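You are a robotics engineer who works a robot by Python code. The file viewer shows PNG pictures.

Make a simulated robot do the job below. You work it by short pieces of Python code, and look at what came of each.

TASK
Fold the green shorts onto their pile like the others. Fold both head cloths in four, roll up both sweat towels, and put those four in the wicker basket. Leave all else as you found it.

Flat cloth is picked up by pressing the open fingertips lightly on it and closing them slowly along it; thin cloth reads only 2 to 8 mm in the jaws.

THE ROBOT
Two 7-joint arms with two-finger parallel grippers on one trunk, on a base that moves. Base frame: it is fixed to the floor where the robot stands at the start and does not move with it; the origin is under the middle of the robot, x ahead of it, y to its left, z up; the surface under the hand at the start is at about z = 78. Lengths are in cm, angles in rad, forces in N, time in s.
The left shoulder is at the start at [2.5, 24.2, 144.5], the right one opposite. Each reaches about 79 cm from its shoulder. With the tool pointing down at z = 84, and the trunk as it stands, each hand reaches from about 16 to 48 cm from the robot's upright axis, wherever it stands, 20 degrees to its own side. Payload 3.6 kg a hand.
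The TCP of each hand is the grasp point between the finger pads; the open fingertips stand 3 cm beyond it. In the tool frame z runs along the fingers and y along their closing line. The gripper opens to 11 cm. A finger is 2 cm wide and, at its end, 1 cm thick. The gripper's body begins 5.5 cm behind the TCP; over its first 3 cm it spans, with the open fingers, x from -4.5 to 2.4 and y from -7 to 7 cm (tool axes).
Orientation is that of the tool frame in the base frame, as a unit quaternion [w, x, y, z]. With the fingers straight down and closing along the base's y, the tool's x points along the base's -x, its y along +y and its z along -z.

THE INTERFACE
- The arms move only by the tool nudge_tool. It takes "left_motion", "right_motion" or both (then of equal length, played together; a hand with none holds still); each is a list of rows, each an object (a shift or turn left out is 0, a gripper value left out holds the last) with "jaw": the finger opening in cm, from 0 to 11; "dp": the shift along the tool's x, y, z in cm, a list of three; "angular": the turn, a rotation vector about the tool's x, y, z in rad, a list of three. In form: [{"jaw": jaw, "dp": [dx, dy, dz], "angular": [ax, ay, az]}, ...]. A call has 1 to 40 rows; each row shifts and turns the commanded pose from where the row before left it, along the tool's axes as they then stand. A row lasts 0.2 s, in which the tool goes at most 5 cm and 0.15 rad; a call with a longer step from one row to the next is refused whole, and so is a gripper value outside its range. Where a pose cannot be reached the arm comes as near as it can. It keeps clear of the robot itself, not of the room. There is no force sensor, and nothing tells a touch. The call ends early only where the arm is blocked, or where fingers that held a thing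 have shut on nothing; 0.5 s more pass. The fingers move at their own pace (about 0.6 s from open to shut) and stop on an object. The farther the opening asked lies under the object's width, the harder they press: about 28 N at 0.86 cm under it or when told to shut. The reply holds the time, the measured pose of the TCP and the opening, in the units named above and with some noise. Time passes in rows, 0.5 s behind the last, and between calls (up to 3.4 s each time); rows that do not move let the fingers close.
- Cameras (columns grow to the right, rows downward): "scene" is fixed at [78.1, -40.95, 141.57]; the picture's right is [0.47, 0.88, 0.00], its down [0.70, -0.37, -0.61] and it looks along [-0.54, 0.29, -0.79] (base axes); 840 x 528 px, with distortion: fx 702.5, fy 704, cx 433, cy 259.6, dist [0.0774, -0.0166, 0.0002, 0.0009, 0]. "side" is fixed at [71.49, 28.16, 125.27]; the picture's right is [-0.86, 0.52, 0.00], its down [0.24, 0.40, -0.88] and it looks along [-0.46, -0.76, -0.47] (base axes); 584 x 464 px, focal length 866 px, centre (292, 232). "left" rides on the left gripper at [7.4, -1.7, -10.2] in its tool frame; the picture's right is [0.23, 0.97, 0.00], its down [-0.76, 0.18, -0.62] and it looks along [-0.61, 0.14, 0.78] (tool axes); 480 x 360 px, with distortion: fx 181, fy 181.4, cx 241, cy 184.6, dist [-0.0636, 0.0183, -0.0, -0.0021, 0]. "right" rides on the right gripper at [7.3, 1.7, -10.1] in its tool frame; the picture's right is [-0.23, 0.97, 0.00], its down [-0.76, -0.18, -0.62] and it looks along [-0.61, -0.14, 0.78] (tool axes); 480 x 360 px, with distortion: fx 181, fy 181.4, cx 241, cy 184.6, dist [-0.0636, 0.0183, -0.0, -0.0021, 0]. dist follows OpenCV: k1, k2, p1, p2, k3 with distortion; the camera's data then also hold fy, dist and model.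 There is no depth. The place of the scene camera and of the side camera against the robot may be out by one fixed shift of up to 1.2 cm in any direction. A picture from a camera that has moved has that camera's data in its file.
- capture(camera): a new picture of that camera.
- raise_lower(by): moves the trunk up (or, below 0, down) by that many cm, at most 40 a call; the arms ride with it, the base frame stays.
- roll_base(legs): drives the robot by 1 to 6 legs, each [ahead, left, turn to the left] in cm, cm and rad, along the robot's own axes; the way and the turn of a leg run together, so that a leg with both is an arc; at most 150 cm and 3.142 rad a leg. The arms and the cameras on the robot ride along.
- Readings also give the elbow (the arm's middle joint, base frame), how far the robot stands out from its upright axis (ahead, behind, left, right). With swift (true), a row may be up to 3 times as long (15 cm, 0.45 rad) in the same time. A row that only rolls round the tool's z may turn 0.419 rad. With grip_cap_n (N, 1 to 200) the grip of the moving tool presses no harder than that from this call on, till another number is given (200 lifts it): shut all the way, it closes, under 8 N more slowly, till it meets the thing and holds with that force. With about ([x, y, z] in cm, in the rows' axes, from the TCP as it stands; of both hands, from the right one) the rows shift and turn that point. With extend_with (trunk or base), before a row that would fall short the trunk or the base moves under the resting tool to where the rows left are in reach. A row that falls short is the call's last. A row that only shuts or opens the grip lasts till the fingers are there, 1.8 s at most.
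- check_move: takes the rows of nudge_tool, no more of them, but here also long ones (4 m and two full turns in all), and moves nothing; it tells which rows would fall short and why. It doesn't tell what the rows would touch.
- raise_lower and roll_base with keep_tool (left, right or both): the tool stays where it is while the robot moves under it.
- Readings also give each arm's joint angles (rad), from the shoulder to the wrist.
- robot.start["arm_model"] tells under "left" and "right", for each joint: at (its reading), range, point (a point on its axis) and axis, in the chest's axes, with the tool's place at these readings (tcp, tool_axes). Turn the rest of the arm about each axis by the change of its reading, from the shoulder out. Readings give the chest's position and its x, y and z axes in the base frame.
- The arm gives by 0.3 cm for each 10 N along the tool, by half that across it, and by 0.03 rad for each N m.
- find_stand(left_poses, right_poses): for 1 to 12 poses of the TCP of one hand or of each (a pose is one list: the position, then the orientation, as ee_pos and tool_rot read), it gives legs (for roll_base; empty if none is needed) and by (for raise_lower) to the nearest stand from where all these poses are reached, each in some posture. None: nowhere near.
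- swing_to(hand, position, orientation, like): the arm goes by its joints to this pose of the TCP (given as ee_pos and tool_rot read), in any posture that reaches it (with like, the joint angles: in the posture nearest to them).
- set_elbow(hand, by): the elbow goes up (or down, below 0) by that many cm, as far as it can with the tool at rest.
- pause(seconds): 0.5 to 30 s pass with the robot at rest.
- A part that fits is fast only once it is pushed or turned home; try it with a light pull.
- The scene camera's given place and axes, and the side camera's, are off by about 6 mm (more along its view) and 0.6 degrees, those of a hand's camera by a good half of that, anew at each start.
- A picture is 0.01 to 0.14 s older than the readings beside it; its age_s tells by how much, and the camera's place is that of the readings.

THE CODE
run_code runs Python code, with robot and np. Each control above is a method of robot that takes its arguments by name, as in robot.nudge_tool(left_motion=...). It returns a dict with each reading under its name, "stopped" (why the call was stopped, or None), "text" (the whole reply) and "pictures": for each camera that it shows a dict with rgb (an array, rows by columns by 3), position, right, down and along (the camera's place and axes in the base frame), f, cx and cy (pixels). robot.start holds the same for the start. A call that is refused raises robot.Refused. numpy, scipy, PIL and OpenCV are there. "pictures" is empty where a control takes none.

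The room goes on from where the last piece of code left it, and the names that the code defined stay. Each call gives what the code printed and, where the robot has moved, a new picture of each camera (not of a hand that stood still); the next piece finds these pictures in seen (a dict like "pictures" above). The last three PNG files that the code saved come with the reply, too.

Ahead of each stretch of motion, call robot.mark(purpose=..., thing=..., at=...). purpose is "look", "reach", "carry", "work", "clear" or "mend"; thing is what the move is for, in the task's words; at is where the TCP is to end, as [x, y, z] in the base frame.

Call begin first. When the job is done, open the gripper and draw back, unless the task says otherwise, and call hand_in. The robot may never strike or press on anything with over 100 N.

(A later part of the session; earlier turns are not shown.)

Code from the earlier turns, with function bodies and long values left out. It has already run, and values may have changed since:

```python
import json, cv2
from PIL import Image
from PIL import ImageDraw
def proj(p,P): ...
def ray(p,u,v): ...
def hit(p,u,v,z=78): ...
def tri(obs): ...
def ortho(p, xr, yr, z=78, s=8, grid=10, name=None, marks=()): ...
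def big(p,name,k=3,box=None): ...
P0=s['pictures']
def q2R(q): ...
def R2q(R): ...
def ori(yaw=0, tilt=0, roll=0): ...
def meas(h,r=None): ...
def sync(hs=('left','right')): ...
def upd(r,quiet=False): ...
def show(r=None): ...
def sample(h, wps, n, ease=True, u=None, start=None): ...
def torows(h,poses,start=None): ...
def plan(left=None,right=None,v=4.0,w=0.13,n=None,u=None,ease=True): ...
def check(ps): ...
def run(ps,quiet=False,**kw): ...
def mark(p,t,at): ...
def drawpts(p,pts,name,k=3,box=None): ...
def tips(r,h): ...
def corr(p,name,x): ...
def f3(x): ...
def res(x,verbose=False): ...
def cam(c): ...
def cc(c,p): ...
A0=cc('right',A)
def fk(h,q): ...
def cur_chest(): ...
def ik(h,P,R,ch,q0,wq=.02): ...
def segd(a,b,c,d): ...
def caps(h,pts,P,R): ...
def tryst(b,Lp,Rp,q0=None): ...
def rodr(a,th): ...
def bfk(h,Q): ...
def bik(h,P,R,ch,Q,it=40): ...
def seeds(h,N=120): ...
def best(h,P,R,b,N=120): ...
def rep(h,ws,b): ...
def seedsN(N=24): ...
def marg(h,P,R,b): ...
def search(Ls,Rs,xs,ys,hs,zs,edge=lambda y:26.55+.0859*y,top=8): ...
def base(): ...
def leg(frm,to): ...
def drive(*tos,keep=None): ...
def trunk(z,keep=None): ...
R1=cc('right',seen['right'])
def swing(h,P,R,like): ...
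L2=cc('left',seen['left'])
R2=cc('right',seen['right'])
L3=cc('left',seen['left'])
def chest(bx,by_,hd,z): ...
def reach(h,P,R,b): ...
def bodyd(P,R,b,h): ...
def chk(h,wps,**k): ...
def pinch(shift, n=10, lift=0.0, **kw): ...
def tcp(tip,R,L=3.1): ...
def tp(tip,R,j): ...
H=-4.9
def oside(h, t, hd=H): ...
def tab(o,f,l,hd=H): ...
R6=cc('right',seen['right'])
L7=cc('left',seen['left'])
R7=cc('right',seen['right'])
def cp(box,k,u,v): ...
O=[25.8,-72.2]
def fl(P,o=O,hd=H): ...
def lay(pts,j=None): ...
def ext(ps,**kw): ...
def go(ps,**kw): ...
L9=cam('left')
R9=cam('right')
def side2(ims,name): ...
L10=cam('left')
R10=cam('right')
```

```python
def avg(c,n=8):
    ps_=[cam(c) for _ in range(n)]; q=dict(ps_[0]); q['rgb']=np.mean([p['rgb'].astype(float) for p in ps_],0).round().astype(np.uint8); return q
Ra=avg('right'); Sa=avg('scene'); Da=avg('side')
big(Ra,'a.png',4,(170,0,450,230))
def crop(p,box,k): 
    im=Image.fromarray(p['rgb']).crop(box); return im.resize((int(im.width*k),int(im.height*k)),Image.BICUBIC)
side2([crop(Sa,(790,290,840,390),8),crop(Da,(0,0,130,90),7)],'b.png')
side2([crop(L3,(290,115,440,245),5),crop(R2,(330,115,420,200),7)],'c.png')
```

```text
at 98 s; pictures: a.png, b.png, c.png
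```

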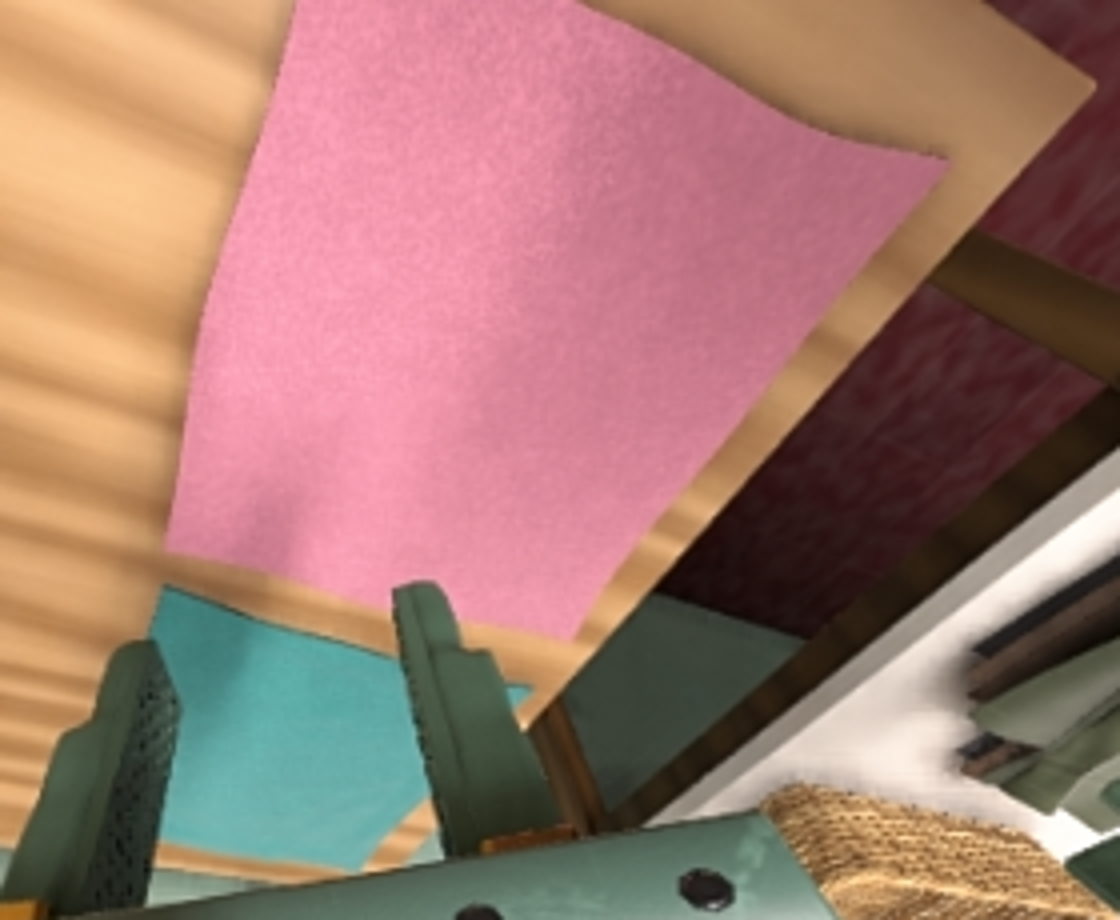

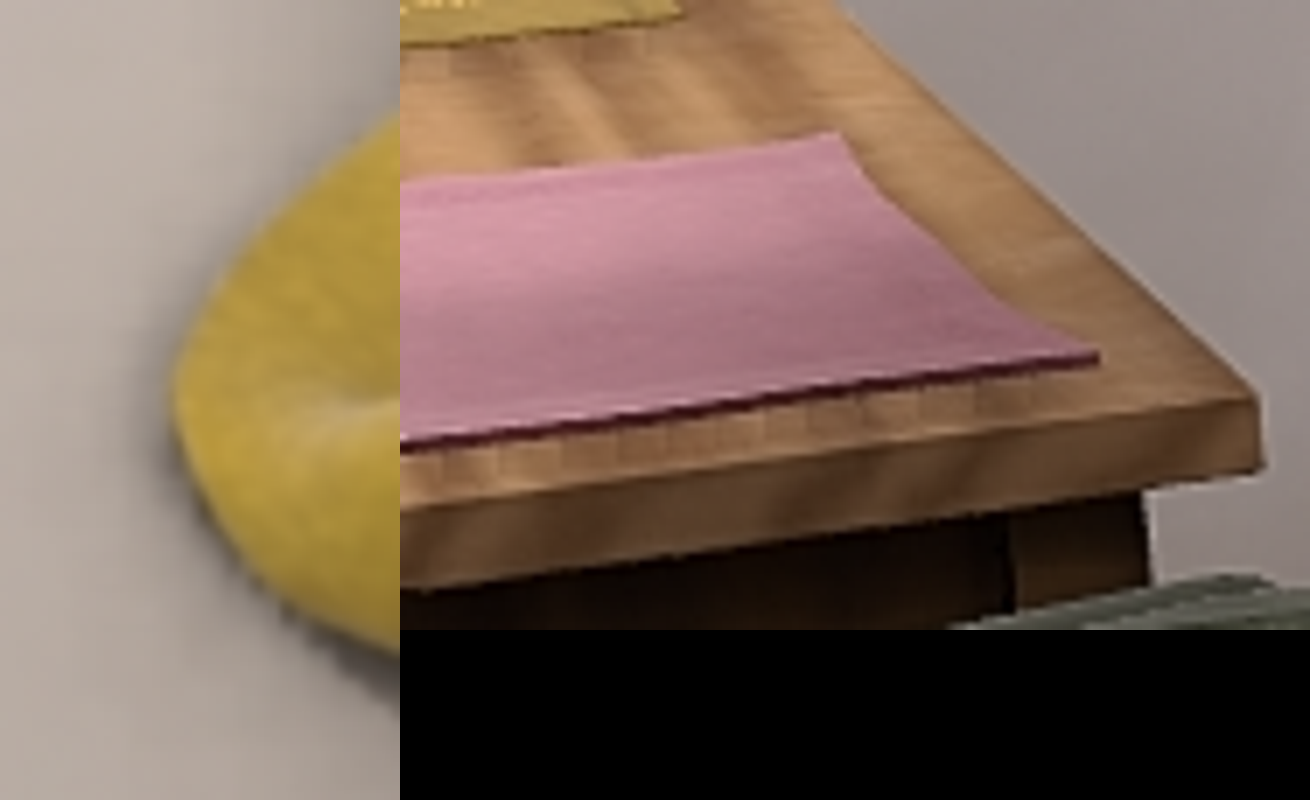

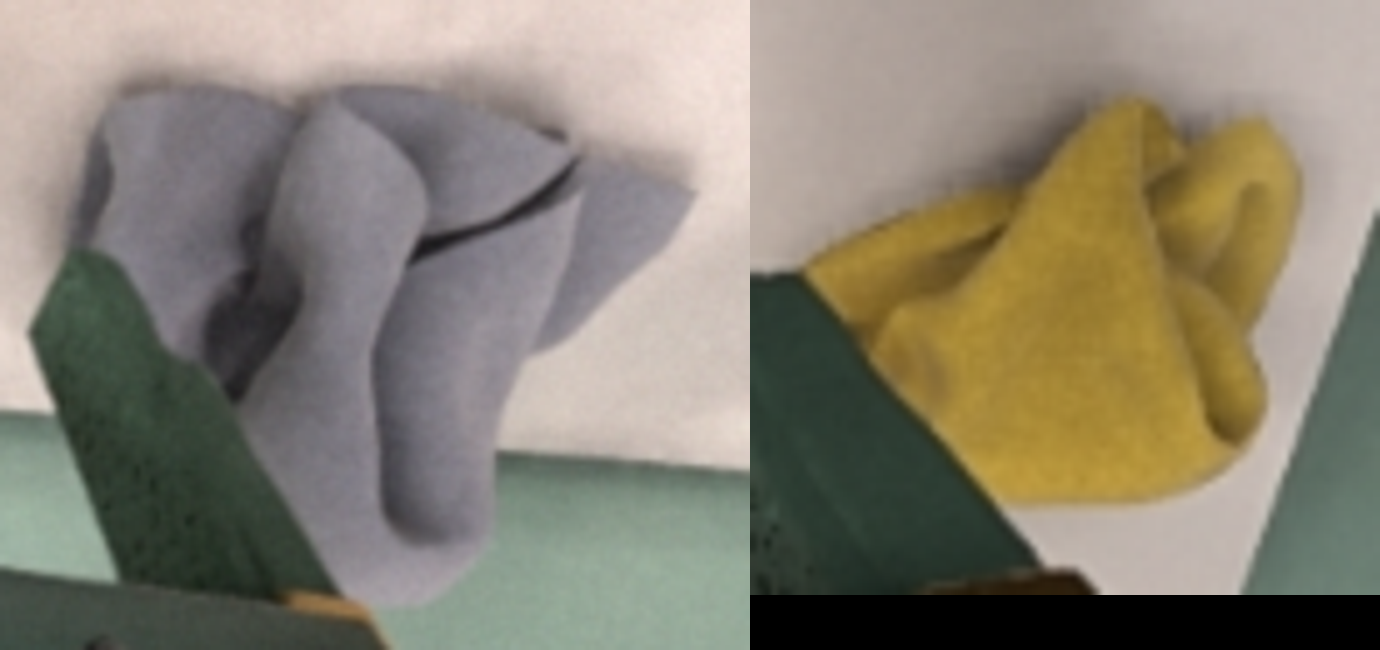

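```python
def gmask(h):
    m=Image.new('L',(480,360),255); d=ImageDraw.Draw(m)
    if h=='right': d.polygon([(45,360),(92,280),(112,232),(140,205),(175,160),(225,152),(225,220),(258,215),(252,140),(315,135),(350,170),(392,198),(403,250),(465,360)],fill=0)
    else: d.polygon([(0,330),(68,250),(58,225),(90,188),(160,130),(228,140),(215,212),(255,215),(252,152),(318,162),(368,235),(392,285),(430,360),(0,360)],fill=0)
    return np.array(m)
def pano(p,h,az=(-180,180),el=(-60,30),s=4):
    A_=np.radians(np.linspace(az[1],az[0],int((az[1]-az[0])*s))); E=np.radians(np.linspace(el[1],el[0],int((el[1]-el[0])*s)))
    D=np.stack([np.cos(E)[:,None]*np.cos(A_),np.cos(E)[:,None]*np.sin(A_),np.sin(E)[:,None]+0*A_],-1)
    uv=proj(p,p['position']+100*D).astype(np.float32)
    im=cv2.remap(p['rgb'],uv[...,0],uv[...,1],cv2.INTER_CUBIC); m=cv2.remap(gmask(h),uv[...,0],uv[...,1],cv2.INTER_NEAREST)
    im[m==0]=0; return Image.fromarray(im)
side2([pano(R1,'right',(-175,-35),(-55,25),8)],'a.png')
side2([crop(R7,(380,250,480,360),5),crop(L7,(0,200,100,340),5),crop(R6,(380,60,480,320),3)],'b.png')
```

```text
at 98 s; pictures: a.png, b.png
```

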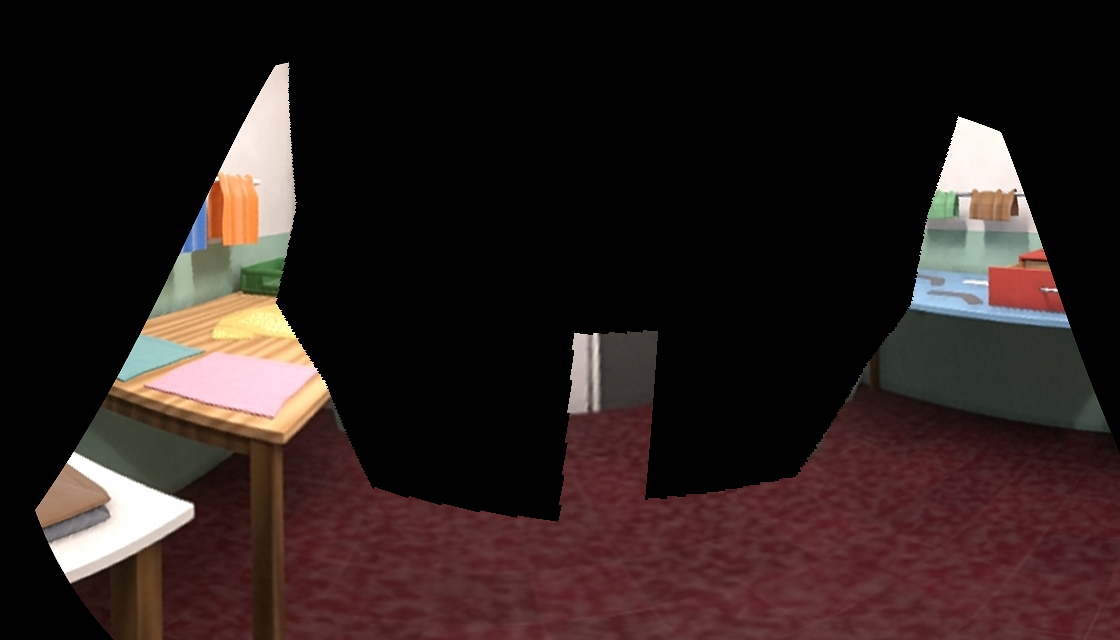

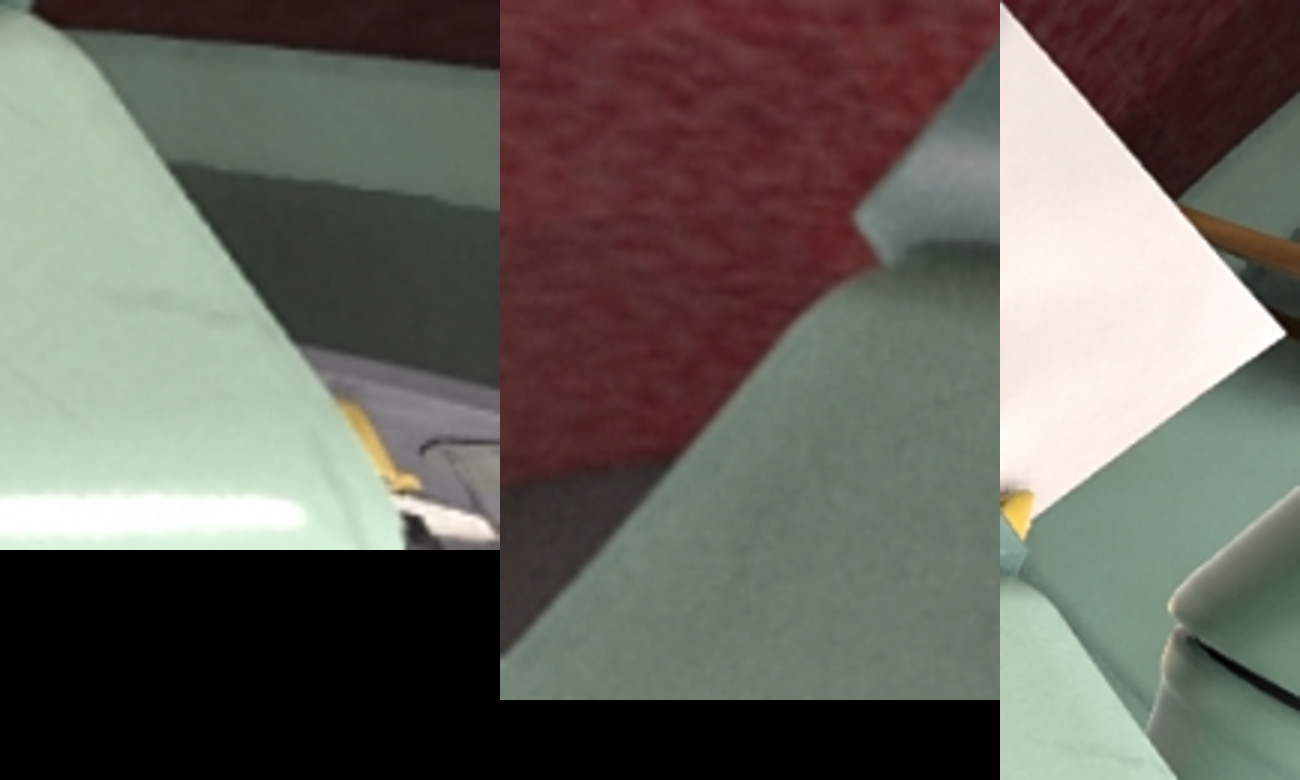

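```python
mark('look','head cloths and sweat towels',[0,-197,124])
ps=plan(left=[([24,-110,116],ori(35,30)),([-8,-92,124],ori(122,52))],right=[([22,-181,116],ori(-45,30)),([0,-197,124],ori(-108,52))],w=.148,v=4.8)
print(len(ps['left']))
go(ps)
L11=avg('left',4); R11=avg('right',4)
pano(R11,'right',(-185,-30),(-45,25),9).save('a.png'); pano(L11,'left',(45,200),(-45,25),9).save('b.png')
```

```text
23
left hand would fall short: row 12, 13, 14, 15, 16, 17, 18, 19, 20, 21, 22, 23 (row 12: joint 4 at its end (1 is at the shoulder); short by 0.9 cm and 0.052 rad; the last pose is in reach with the trunk moved by -10.0 cm; with extend_with the robot looks for a place from which the rows are in reach)
right hand would fall short: row 16, 17, 18, 19, 20, 21, 22, 23 (row 16: joint 3, 4, 7 at its end (1 is at the shoulder); short by 1.5 cm and 0.07 rad; the last pose is in reach with the trunk moved by -10.0 cm; with extend_with the robot looks for a place from which the rows are in reach)
Traceback (most recent call last):
  File "code50", line 5, in <module>
    go(ps)
    ~~^^^^
  File "code44", line 15, in go
    if 'every' not in c['text']: raise RuntimeError('not in reach')
                                 ^^^^^^^^^^^^^^^^^^^^^^^^^^^^^^^^^^
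RuntimeError: not in reach
at 98 s; pictures: scene, side
```

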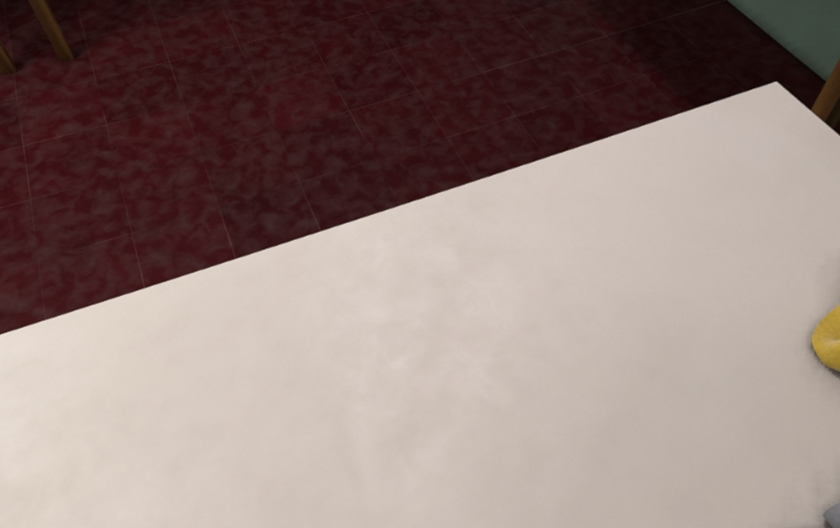

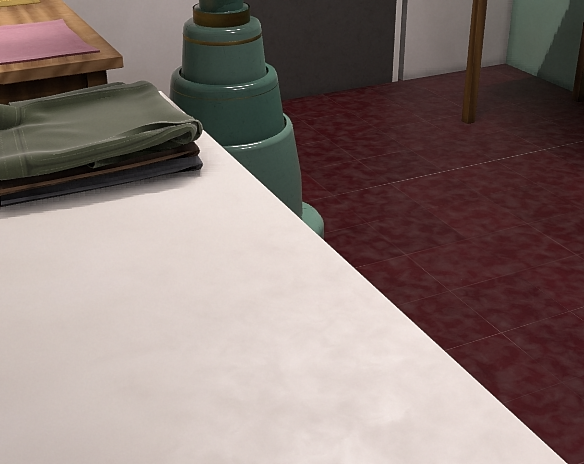

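```python
mark('look','head cloths and sweat towels',[0,-222,120])
ps=plan(left=[([29,-98,114],ori(35,30)),([0,-67,120],ori(118,52))],right=[([26,-192,114],ori(-45,30)),([0,-222,120],ori(-106,52))],w=.148,v=4.8)
print(len(ps['left']))
go(ps)
L11=avg('left',4); R11=avg('right',4)
pano(R11,'right',(-185,-30),(-45,25),9).save('a.png'); pano(L11,'left',(45,200),(-45,25),9).save('b.png')
```

```text
23
every row is in reach
t 104.1 stopped None base [-13.0, -144.22, -0.044] chest [-10.41, -144.54, 127.91] trunk [-39.3, 37.0] out [26.0, 28.0, 82.0, 81.0]
  left [  0.12 -67.11 119.93] err [ 0.12 -0.11 -0.07] 0.004 jaw 4.9 q [-0.773, 1.033, 1.398, 1.754, 1.326, -2.599, 2.29] el [-15.88, -91.79, 118.48]
  right [ 8.000e-02 -2.221e+02  1.200e+02] err [ 0.08 -0.1   0.  ] 0.004 jaw 5.01 q [1.018, 2.136, -1.171, 1.822, 1.431, -1.679, 2.231] el [-21.8, -195.99, 137.19]
at 104 s; pictures: scene, right, left, side, a.png, b.png
```

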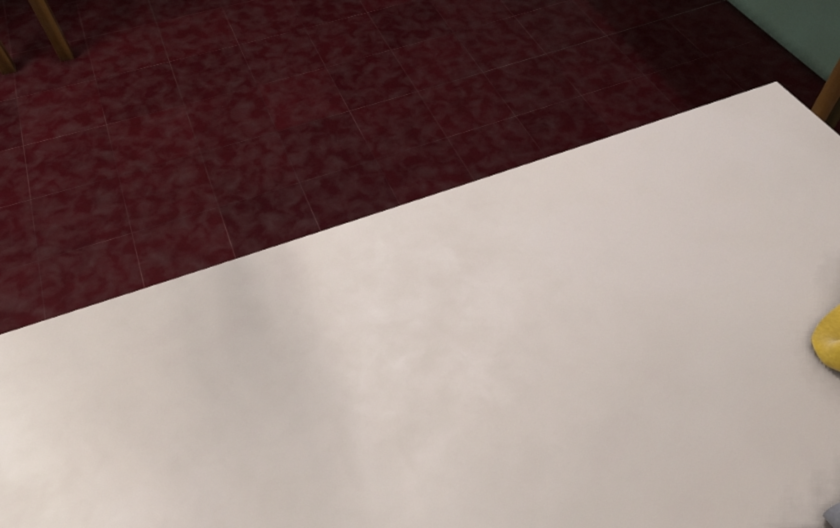

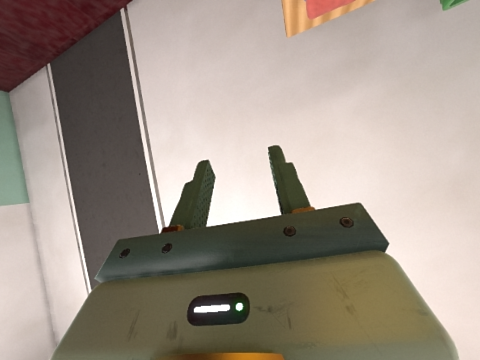

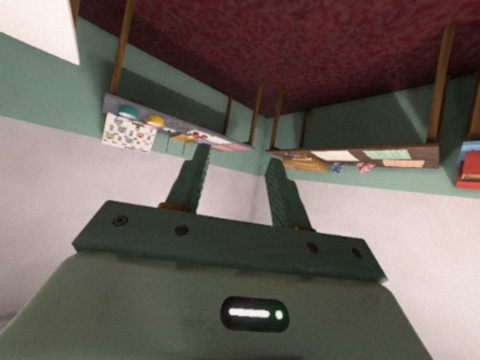

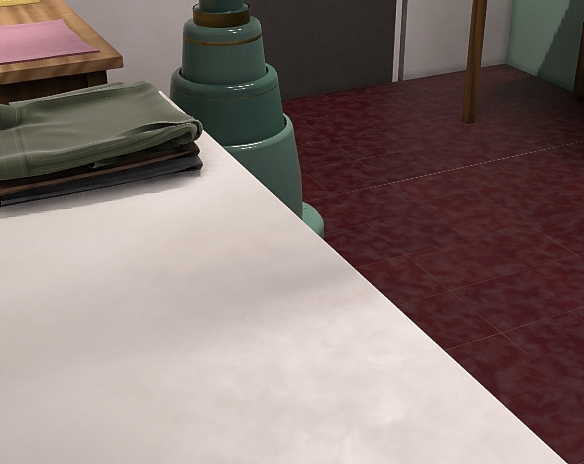

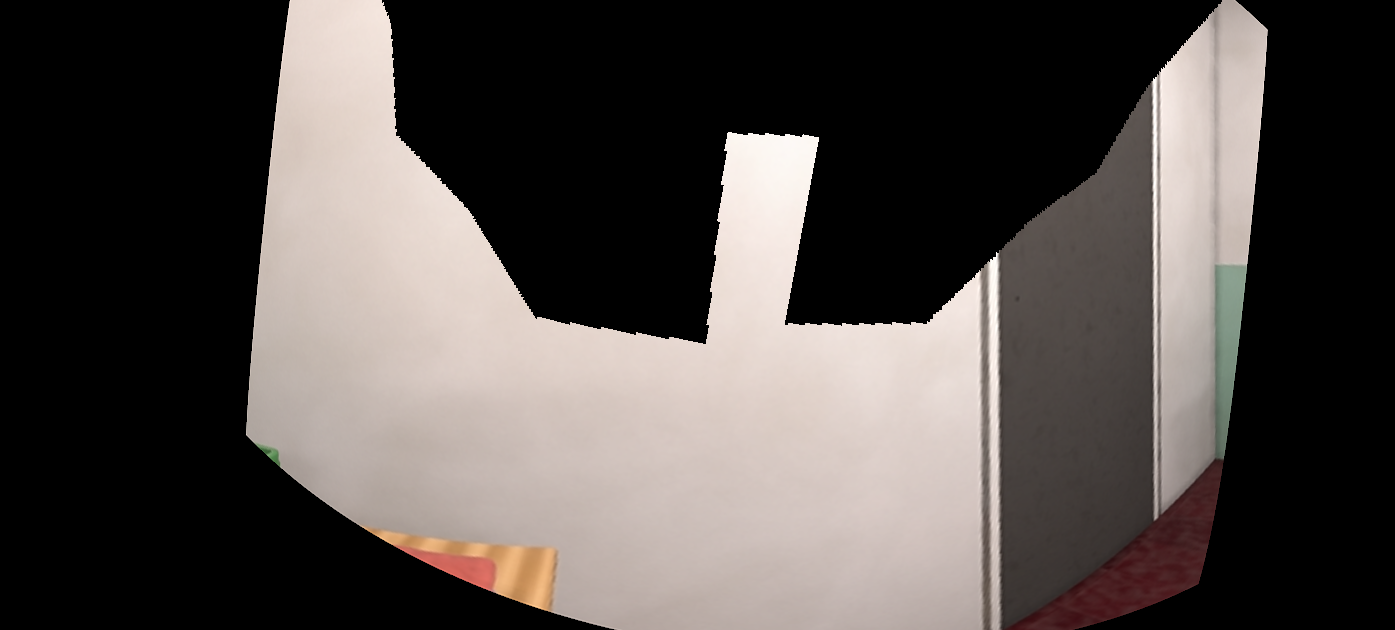

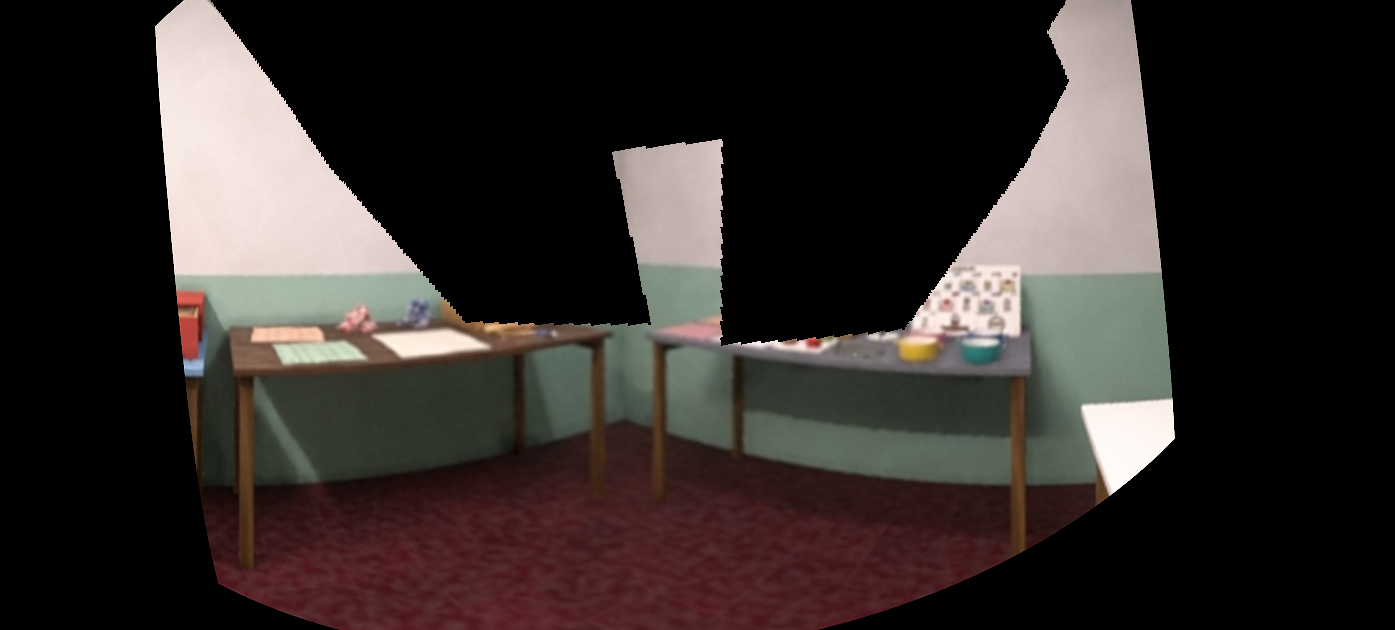

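```python
side2([crop(L11,(270,135,450,185),8)],'a.png'); side2([crop(L11,(95,85,265,165),8)],'b.png')
ortho(L11,(-200,60),(-110,180),z=77,s=4,grid=20,name='o1.png')
for u,v in [(448,26),(281,92),(260,87),(305,110),(130,0),(229,97),(476,75)]: print((u,v),np.round(hit(L11,u,v,0),0))
print('right table',[np.round(hit(R11,u,v,77),0) for u,v in[(287,37),(310,18),(375,0)]])
```

```text
(448, 26) [-144.  -57.    0.]
(281, 92) [-142.   79.    0.]
(260, 87) [-120.   92.    0.]
(305, 110) [-196.   82.    0.]
(130, 0) [17. 84.  0.]
(229, 97) [-110.  147.    0.]
(476, 75) [-212.  -69.    0.]
right table [array([   4., -269.,   77.]), array([  11., -266.,   77.]), array([  28., -271.,   77.])]
at 104 s; pictures: a.png, b.png, o1.png
```

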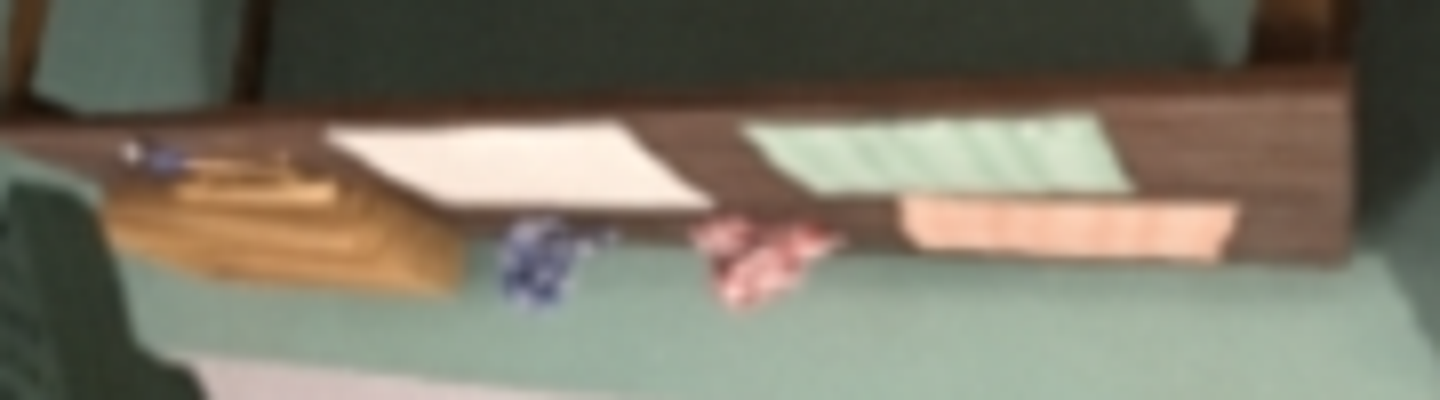

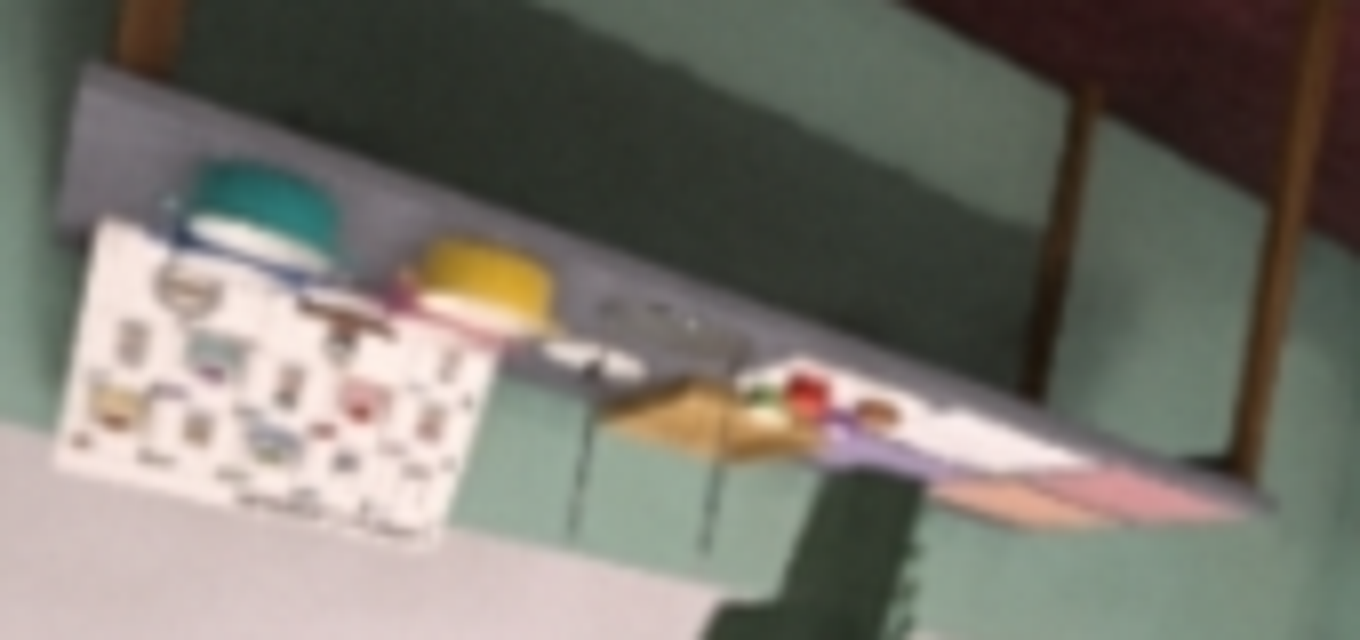

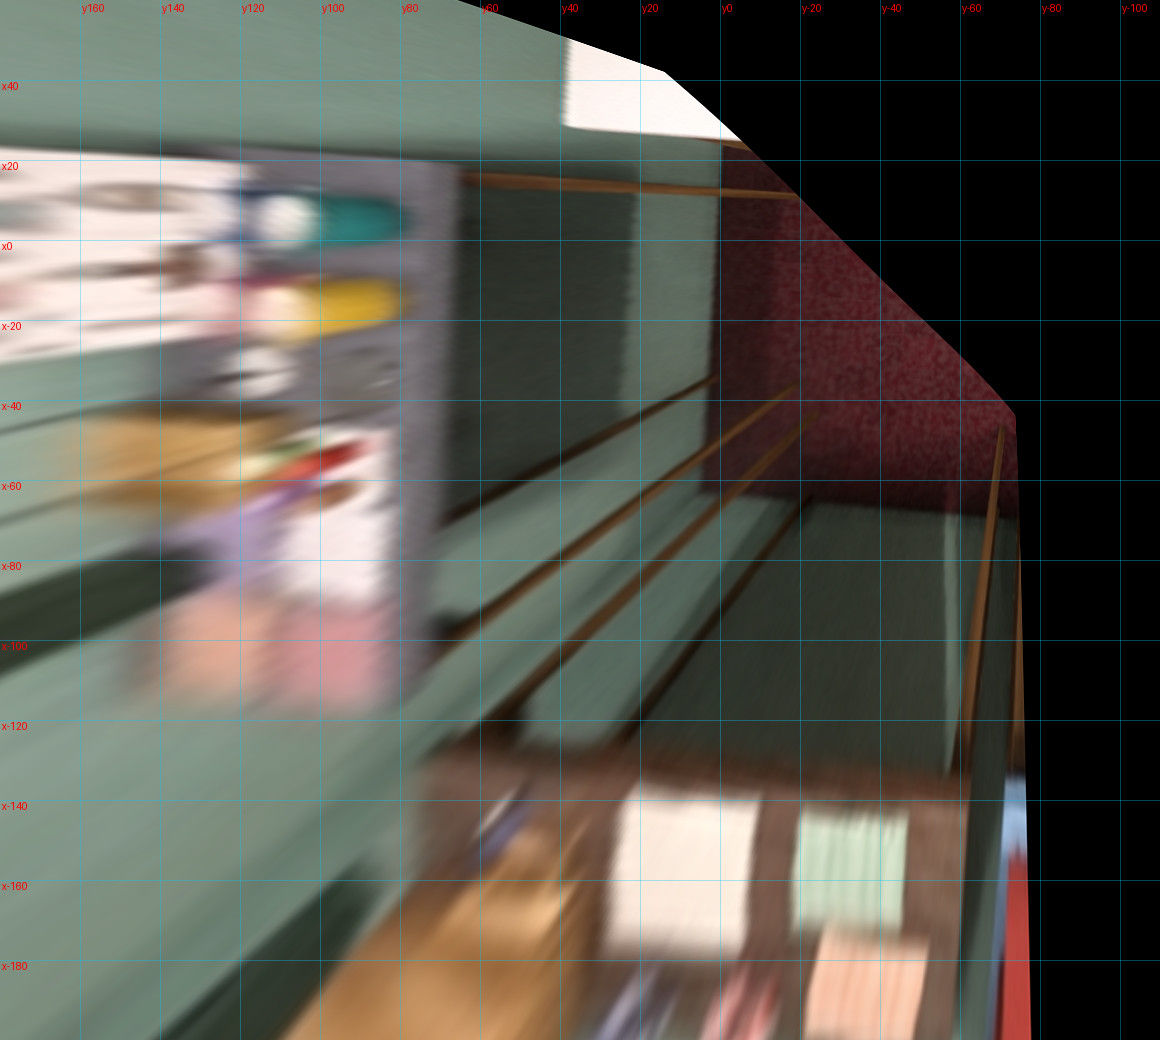

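```python
# wall-plane views: f = distance along the table's depth from the pile corner O
def wallview(p,f,lr,zr,s=6,grid=10,h=None):
    Hh=int((zr[1]-zr[0])*s); W=int((lr[1]-lr[0])*s)
    Z=zr[1]-(np.arange(Hh)+.5)/s; Ls=lr[1]-(np.arange(W)+.5)/s
    XY=np.array([tab(O,f,l) for l in Ls]); P=np.zeros((Hh,W,3)); P[...,:2]=XY[None]; P[...,2]=Z[:,None]
    uv=proj(p,P).astype(np.float32); a=cv2.remap(p['rgb'],uv[...,0],uv[...,1],cv2.INTER_CUBIC)
    im=Image.fromarray(a); d=ImageDraw.Draw(im,'RGBA')
    for z in np.arange(np.ceil(zr[0]/grid)*grid,zr[1],grid): r=(zr[1]-z)*s; d.line([(0,r),(W,r)],fill=(0,200,255,90)); d.text((2,r),f'z{z:.0f}',fill=(255,0,0,255))
    for l in np.arange(np.ceil(lr[0]/grid)*grid,lr[1],grid): c=(lr[1]-l)*s; d.line([(c,0),(c,Hh)],fill=(0,200,255,90)); d.text((c+2,2),f'l{l:.0f}',fill=(255,0,0,255))
    return im
def stack(ims,name):
    im=Image.new('RGB',(max(i.width for i in ims),sum(i.height for i in ims))); y=0
    for i in ims: im.paste(i,(0,y)); y+=i.height
    im.save(name)
print('wall f',fl([91,-30]))
stack([wallview(p,54,(-20,130),(95,160),7) for p in (L2,R7,L7)],'o1.png')
```

```text
wall f [61.36 47.61]
at 104 s; pictures: o1.png
```

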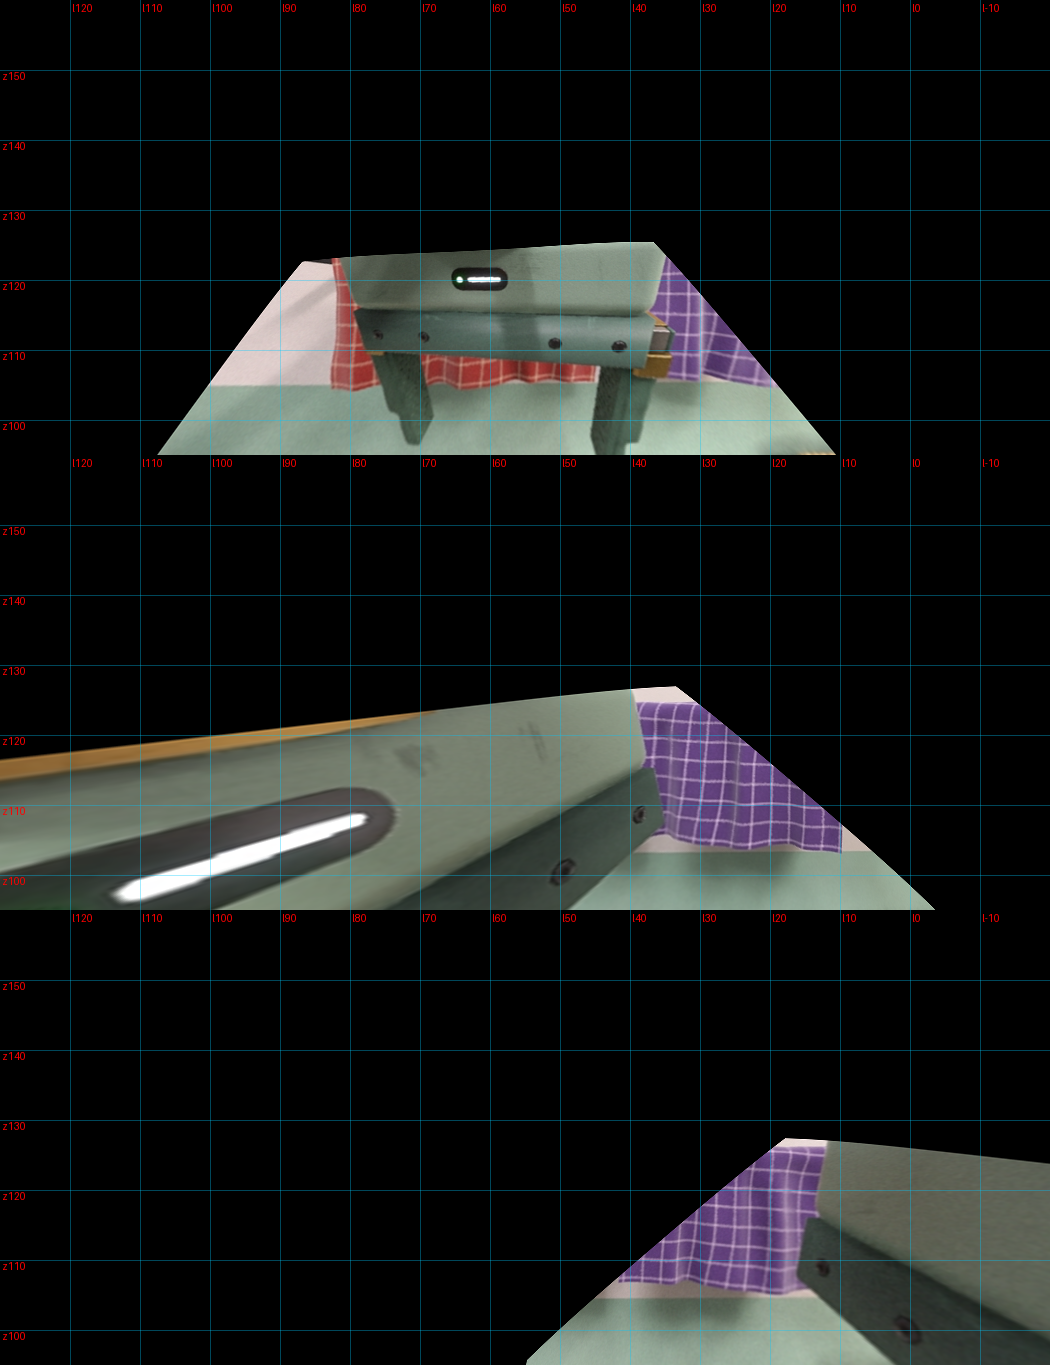

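```python
b=base(); hd=np.degrees(b[2])
def rel(f,l,z): b=base(); return np.r_[tab(b[:2],f,l,np.degrees(b[2])),z]
mark('reach','purple head cloth',[58,-62,137])
ps=plan(left=[(rel(40,52,120),ori(hd+55,42)),(rel(50,15,122),ori(hd-4,40))],right=[(rel(40,-52,120),ori(hd-55,42)),(rel(50,-15,122),ori(hd+4,40))],w=.148,v=4.8)
print(len(ps['left'])); go(ps)
drive((-11,-82,H),(*tab(O,-19.5,27),H))
trunk(141)
L12=avg('left',4); R12=avg('right',4)
stack([wallview(p,54,(-10,100),(90,145),10) for p in (L12,R12)],'o1.png')
```

```text
21
every row is in reach
t 109.4 stopped None base [-13.0, -144.22, -0.044] chest [-10.4, -144.53, 128.0] trunk [-39.3, 37.0] out [53.0, 28.0, 49.0, 46.0]
  left [  37.65 -131.49  121.98] err [ 0.04 -0.06 -0.02] 0.004 jaw 4.9 q [-0.904, 2.438, 1.176, 2.087, 1.653, -1.384, 1.801] el [15.31, -103.39, 141.21]
  right [  36.32 -161.45  121.97] err [ 0.03 -0.05 -0.03] 0.003 jaw 5.01 q [1.319, 0.567, -0.873, 2.082, 1.754, -2.389, 1.929] el [16.4, -184.81, 120.81]
t 116.3 stopped None base [8.3, -43.98, -0.091] chest [11.09, -44.27, 128.0] trunk [-39.4, 37.0] out [53.0, 30.0, 49.0, 47.0]
  left [ 59.64 -33.2  122.  ] err [0. 0. 0.] 0.0 jaw 4.9 q [-0.904, 2.438, 1.176, 2.087, 1.653, -1.384, 1.801] el [38.5, -4.09, 141.19]
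  right [ 57.03 -63.07 122.02] err [0. 0. 0.] 0.0 jaw 5.01 q [1.323, 0.569, -0.874, 2.084, 1.756, -2.389, 1.932] el [36.22, -85.59, 120.91]
t 118.5 stopped None base [8.3, -43.98, -0.091] chest [9.15, -44.03, 141.08] trunk [-52.4, 24.0] out [53.0, 30.0, 47.0, 49.0]
  left [ 59.75 -33.17 134.99] err [0. 0. 0.] 0.0 jaw 4.9 q [-0.777, 2.56, 0.909, 2.011, 1.641, -1.1, 1.724] el [35.21, -6.81, 158.9]
  right [ 57.12 -63.07 134.92] err [0. 0. 0.] 0.0 jaw 5.01 q [1.602, 0.695, -1.299, 2.005, 1.655, -1.902, 1.785] el [33.09, -88.29, 142.11]
at 118 s; pictures: scene, right, left, side, o1.png
```

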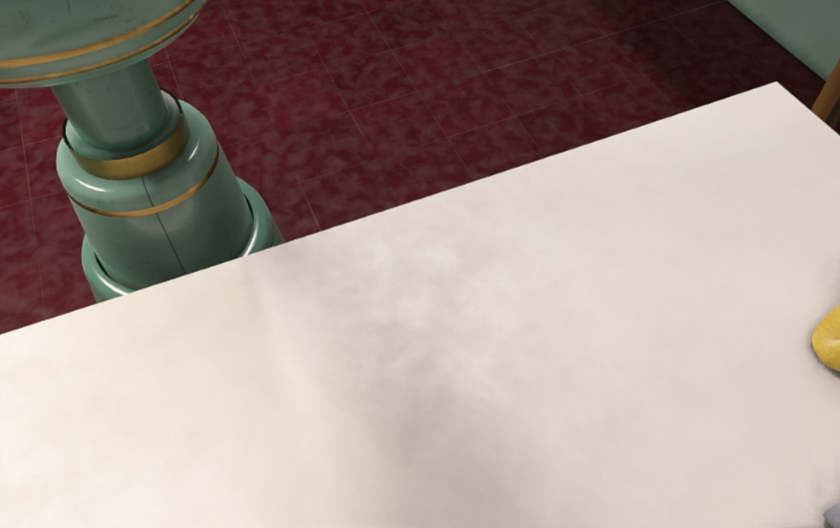

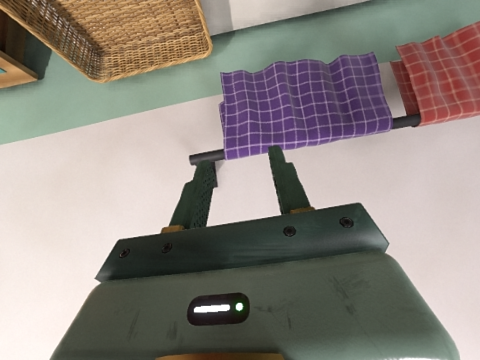

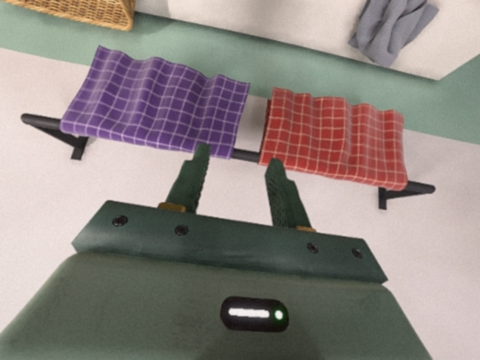

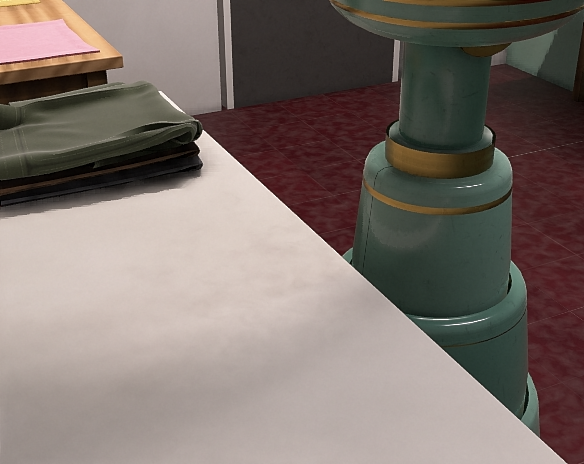

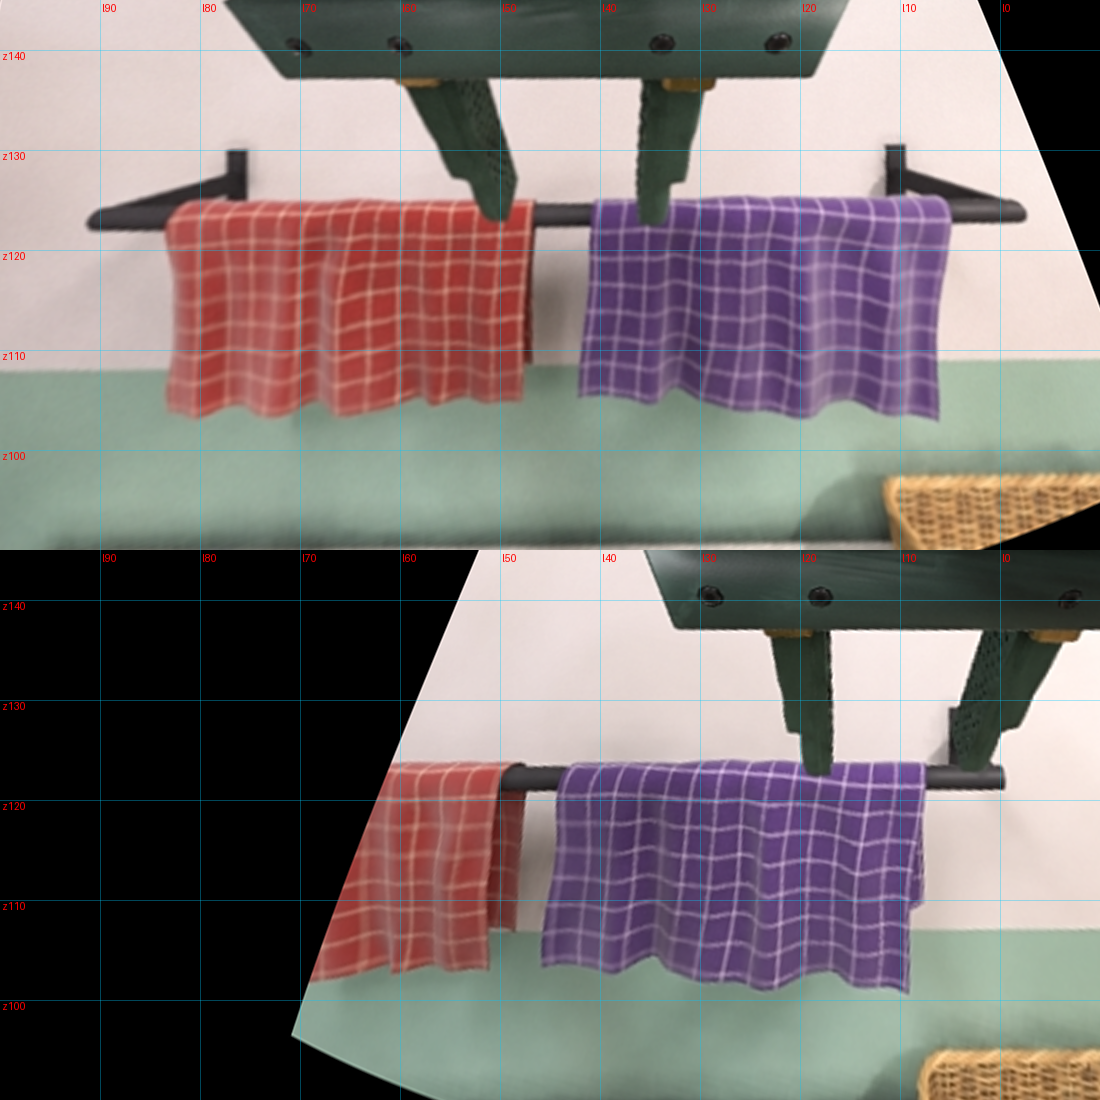

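```python
crop(R12,(180,10,480,180),5).save('a.png'); crop(L12,(10,35,310,185),5).save('b.png')
```

```text
at 118 s; pictures: a.png, b.png
```

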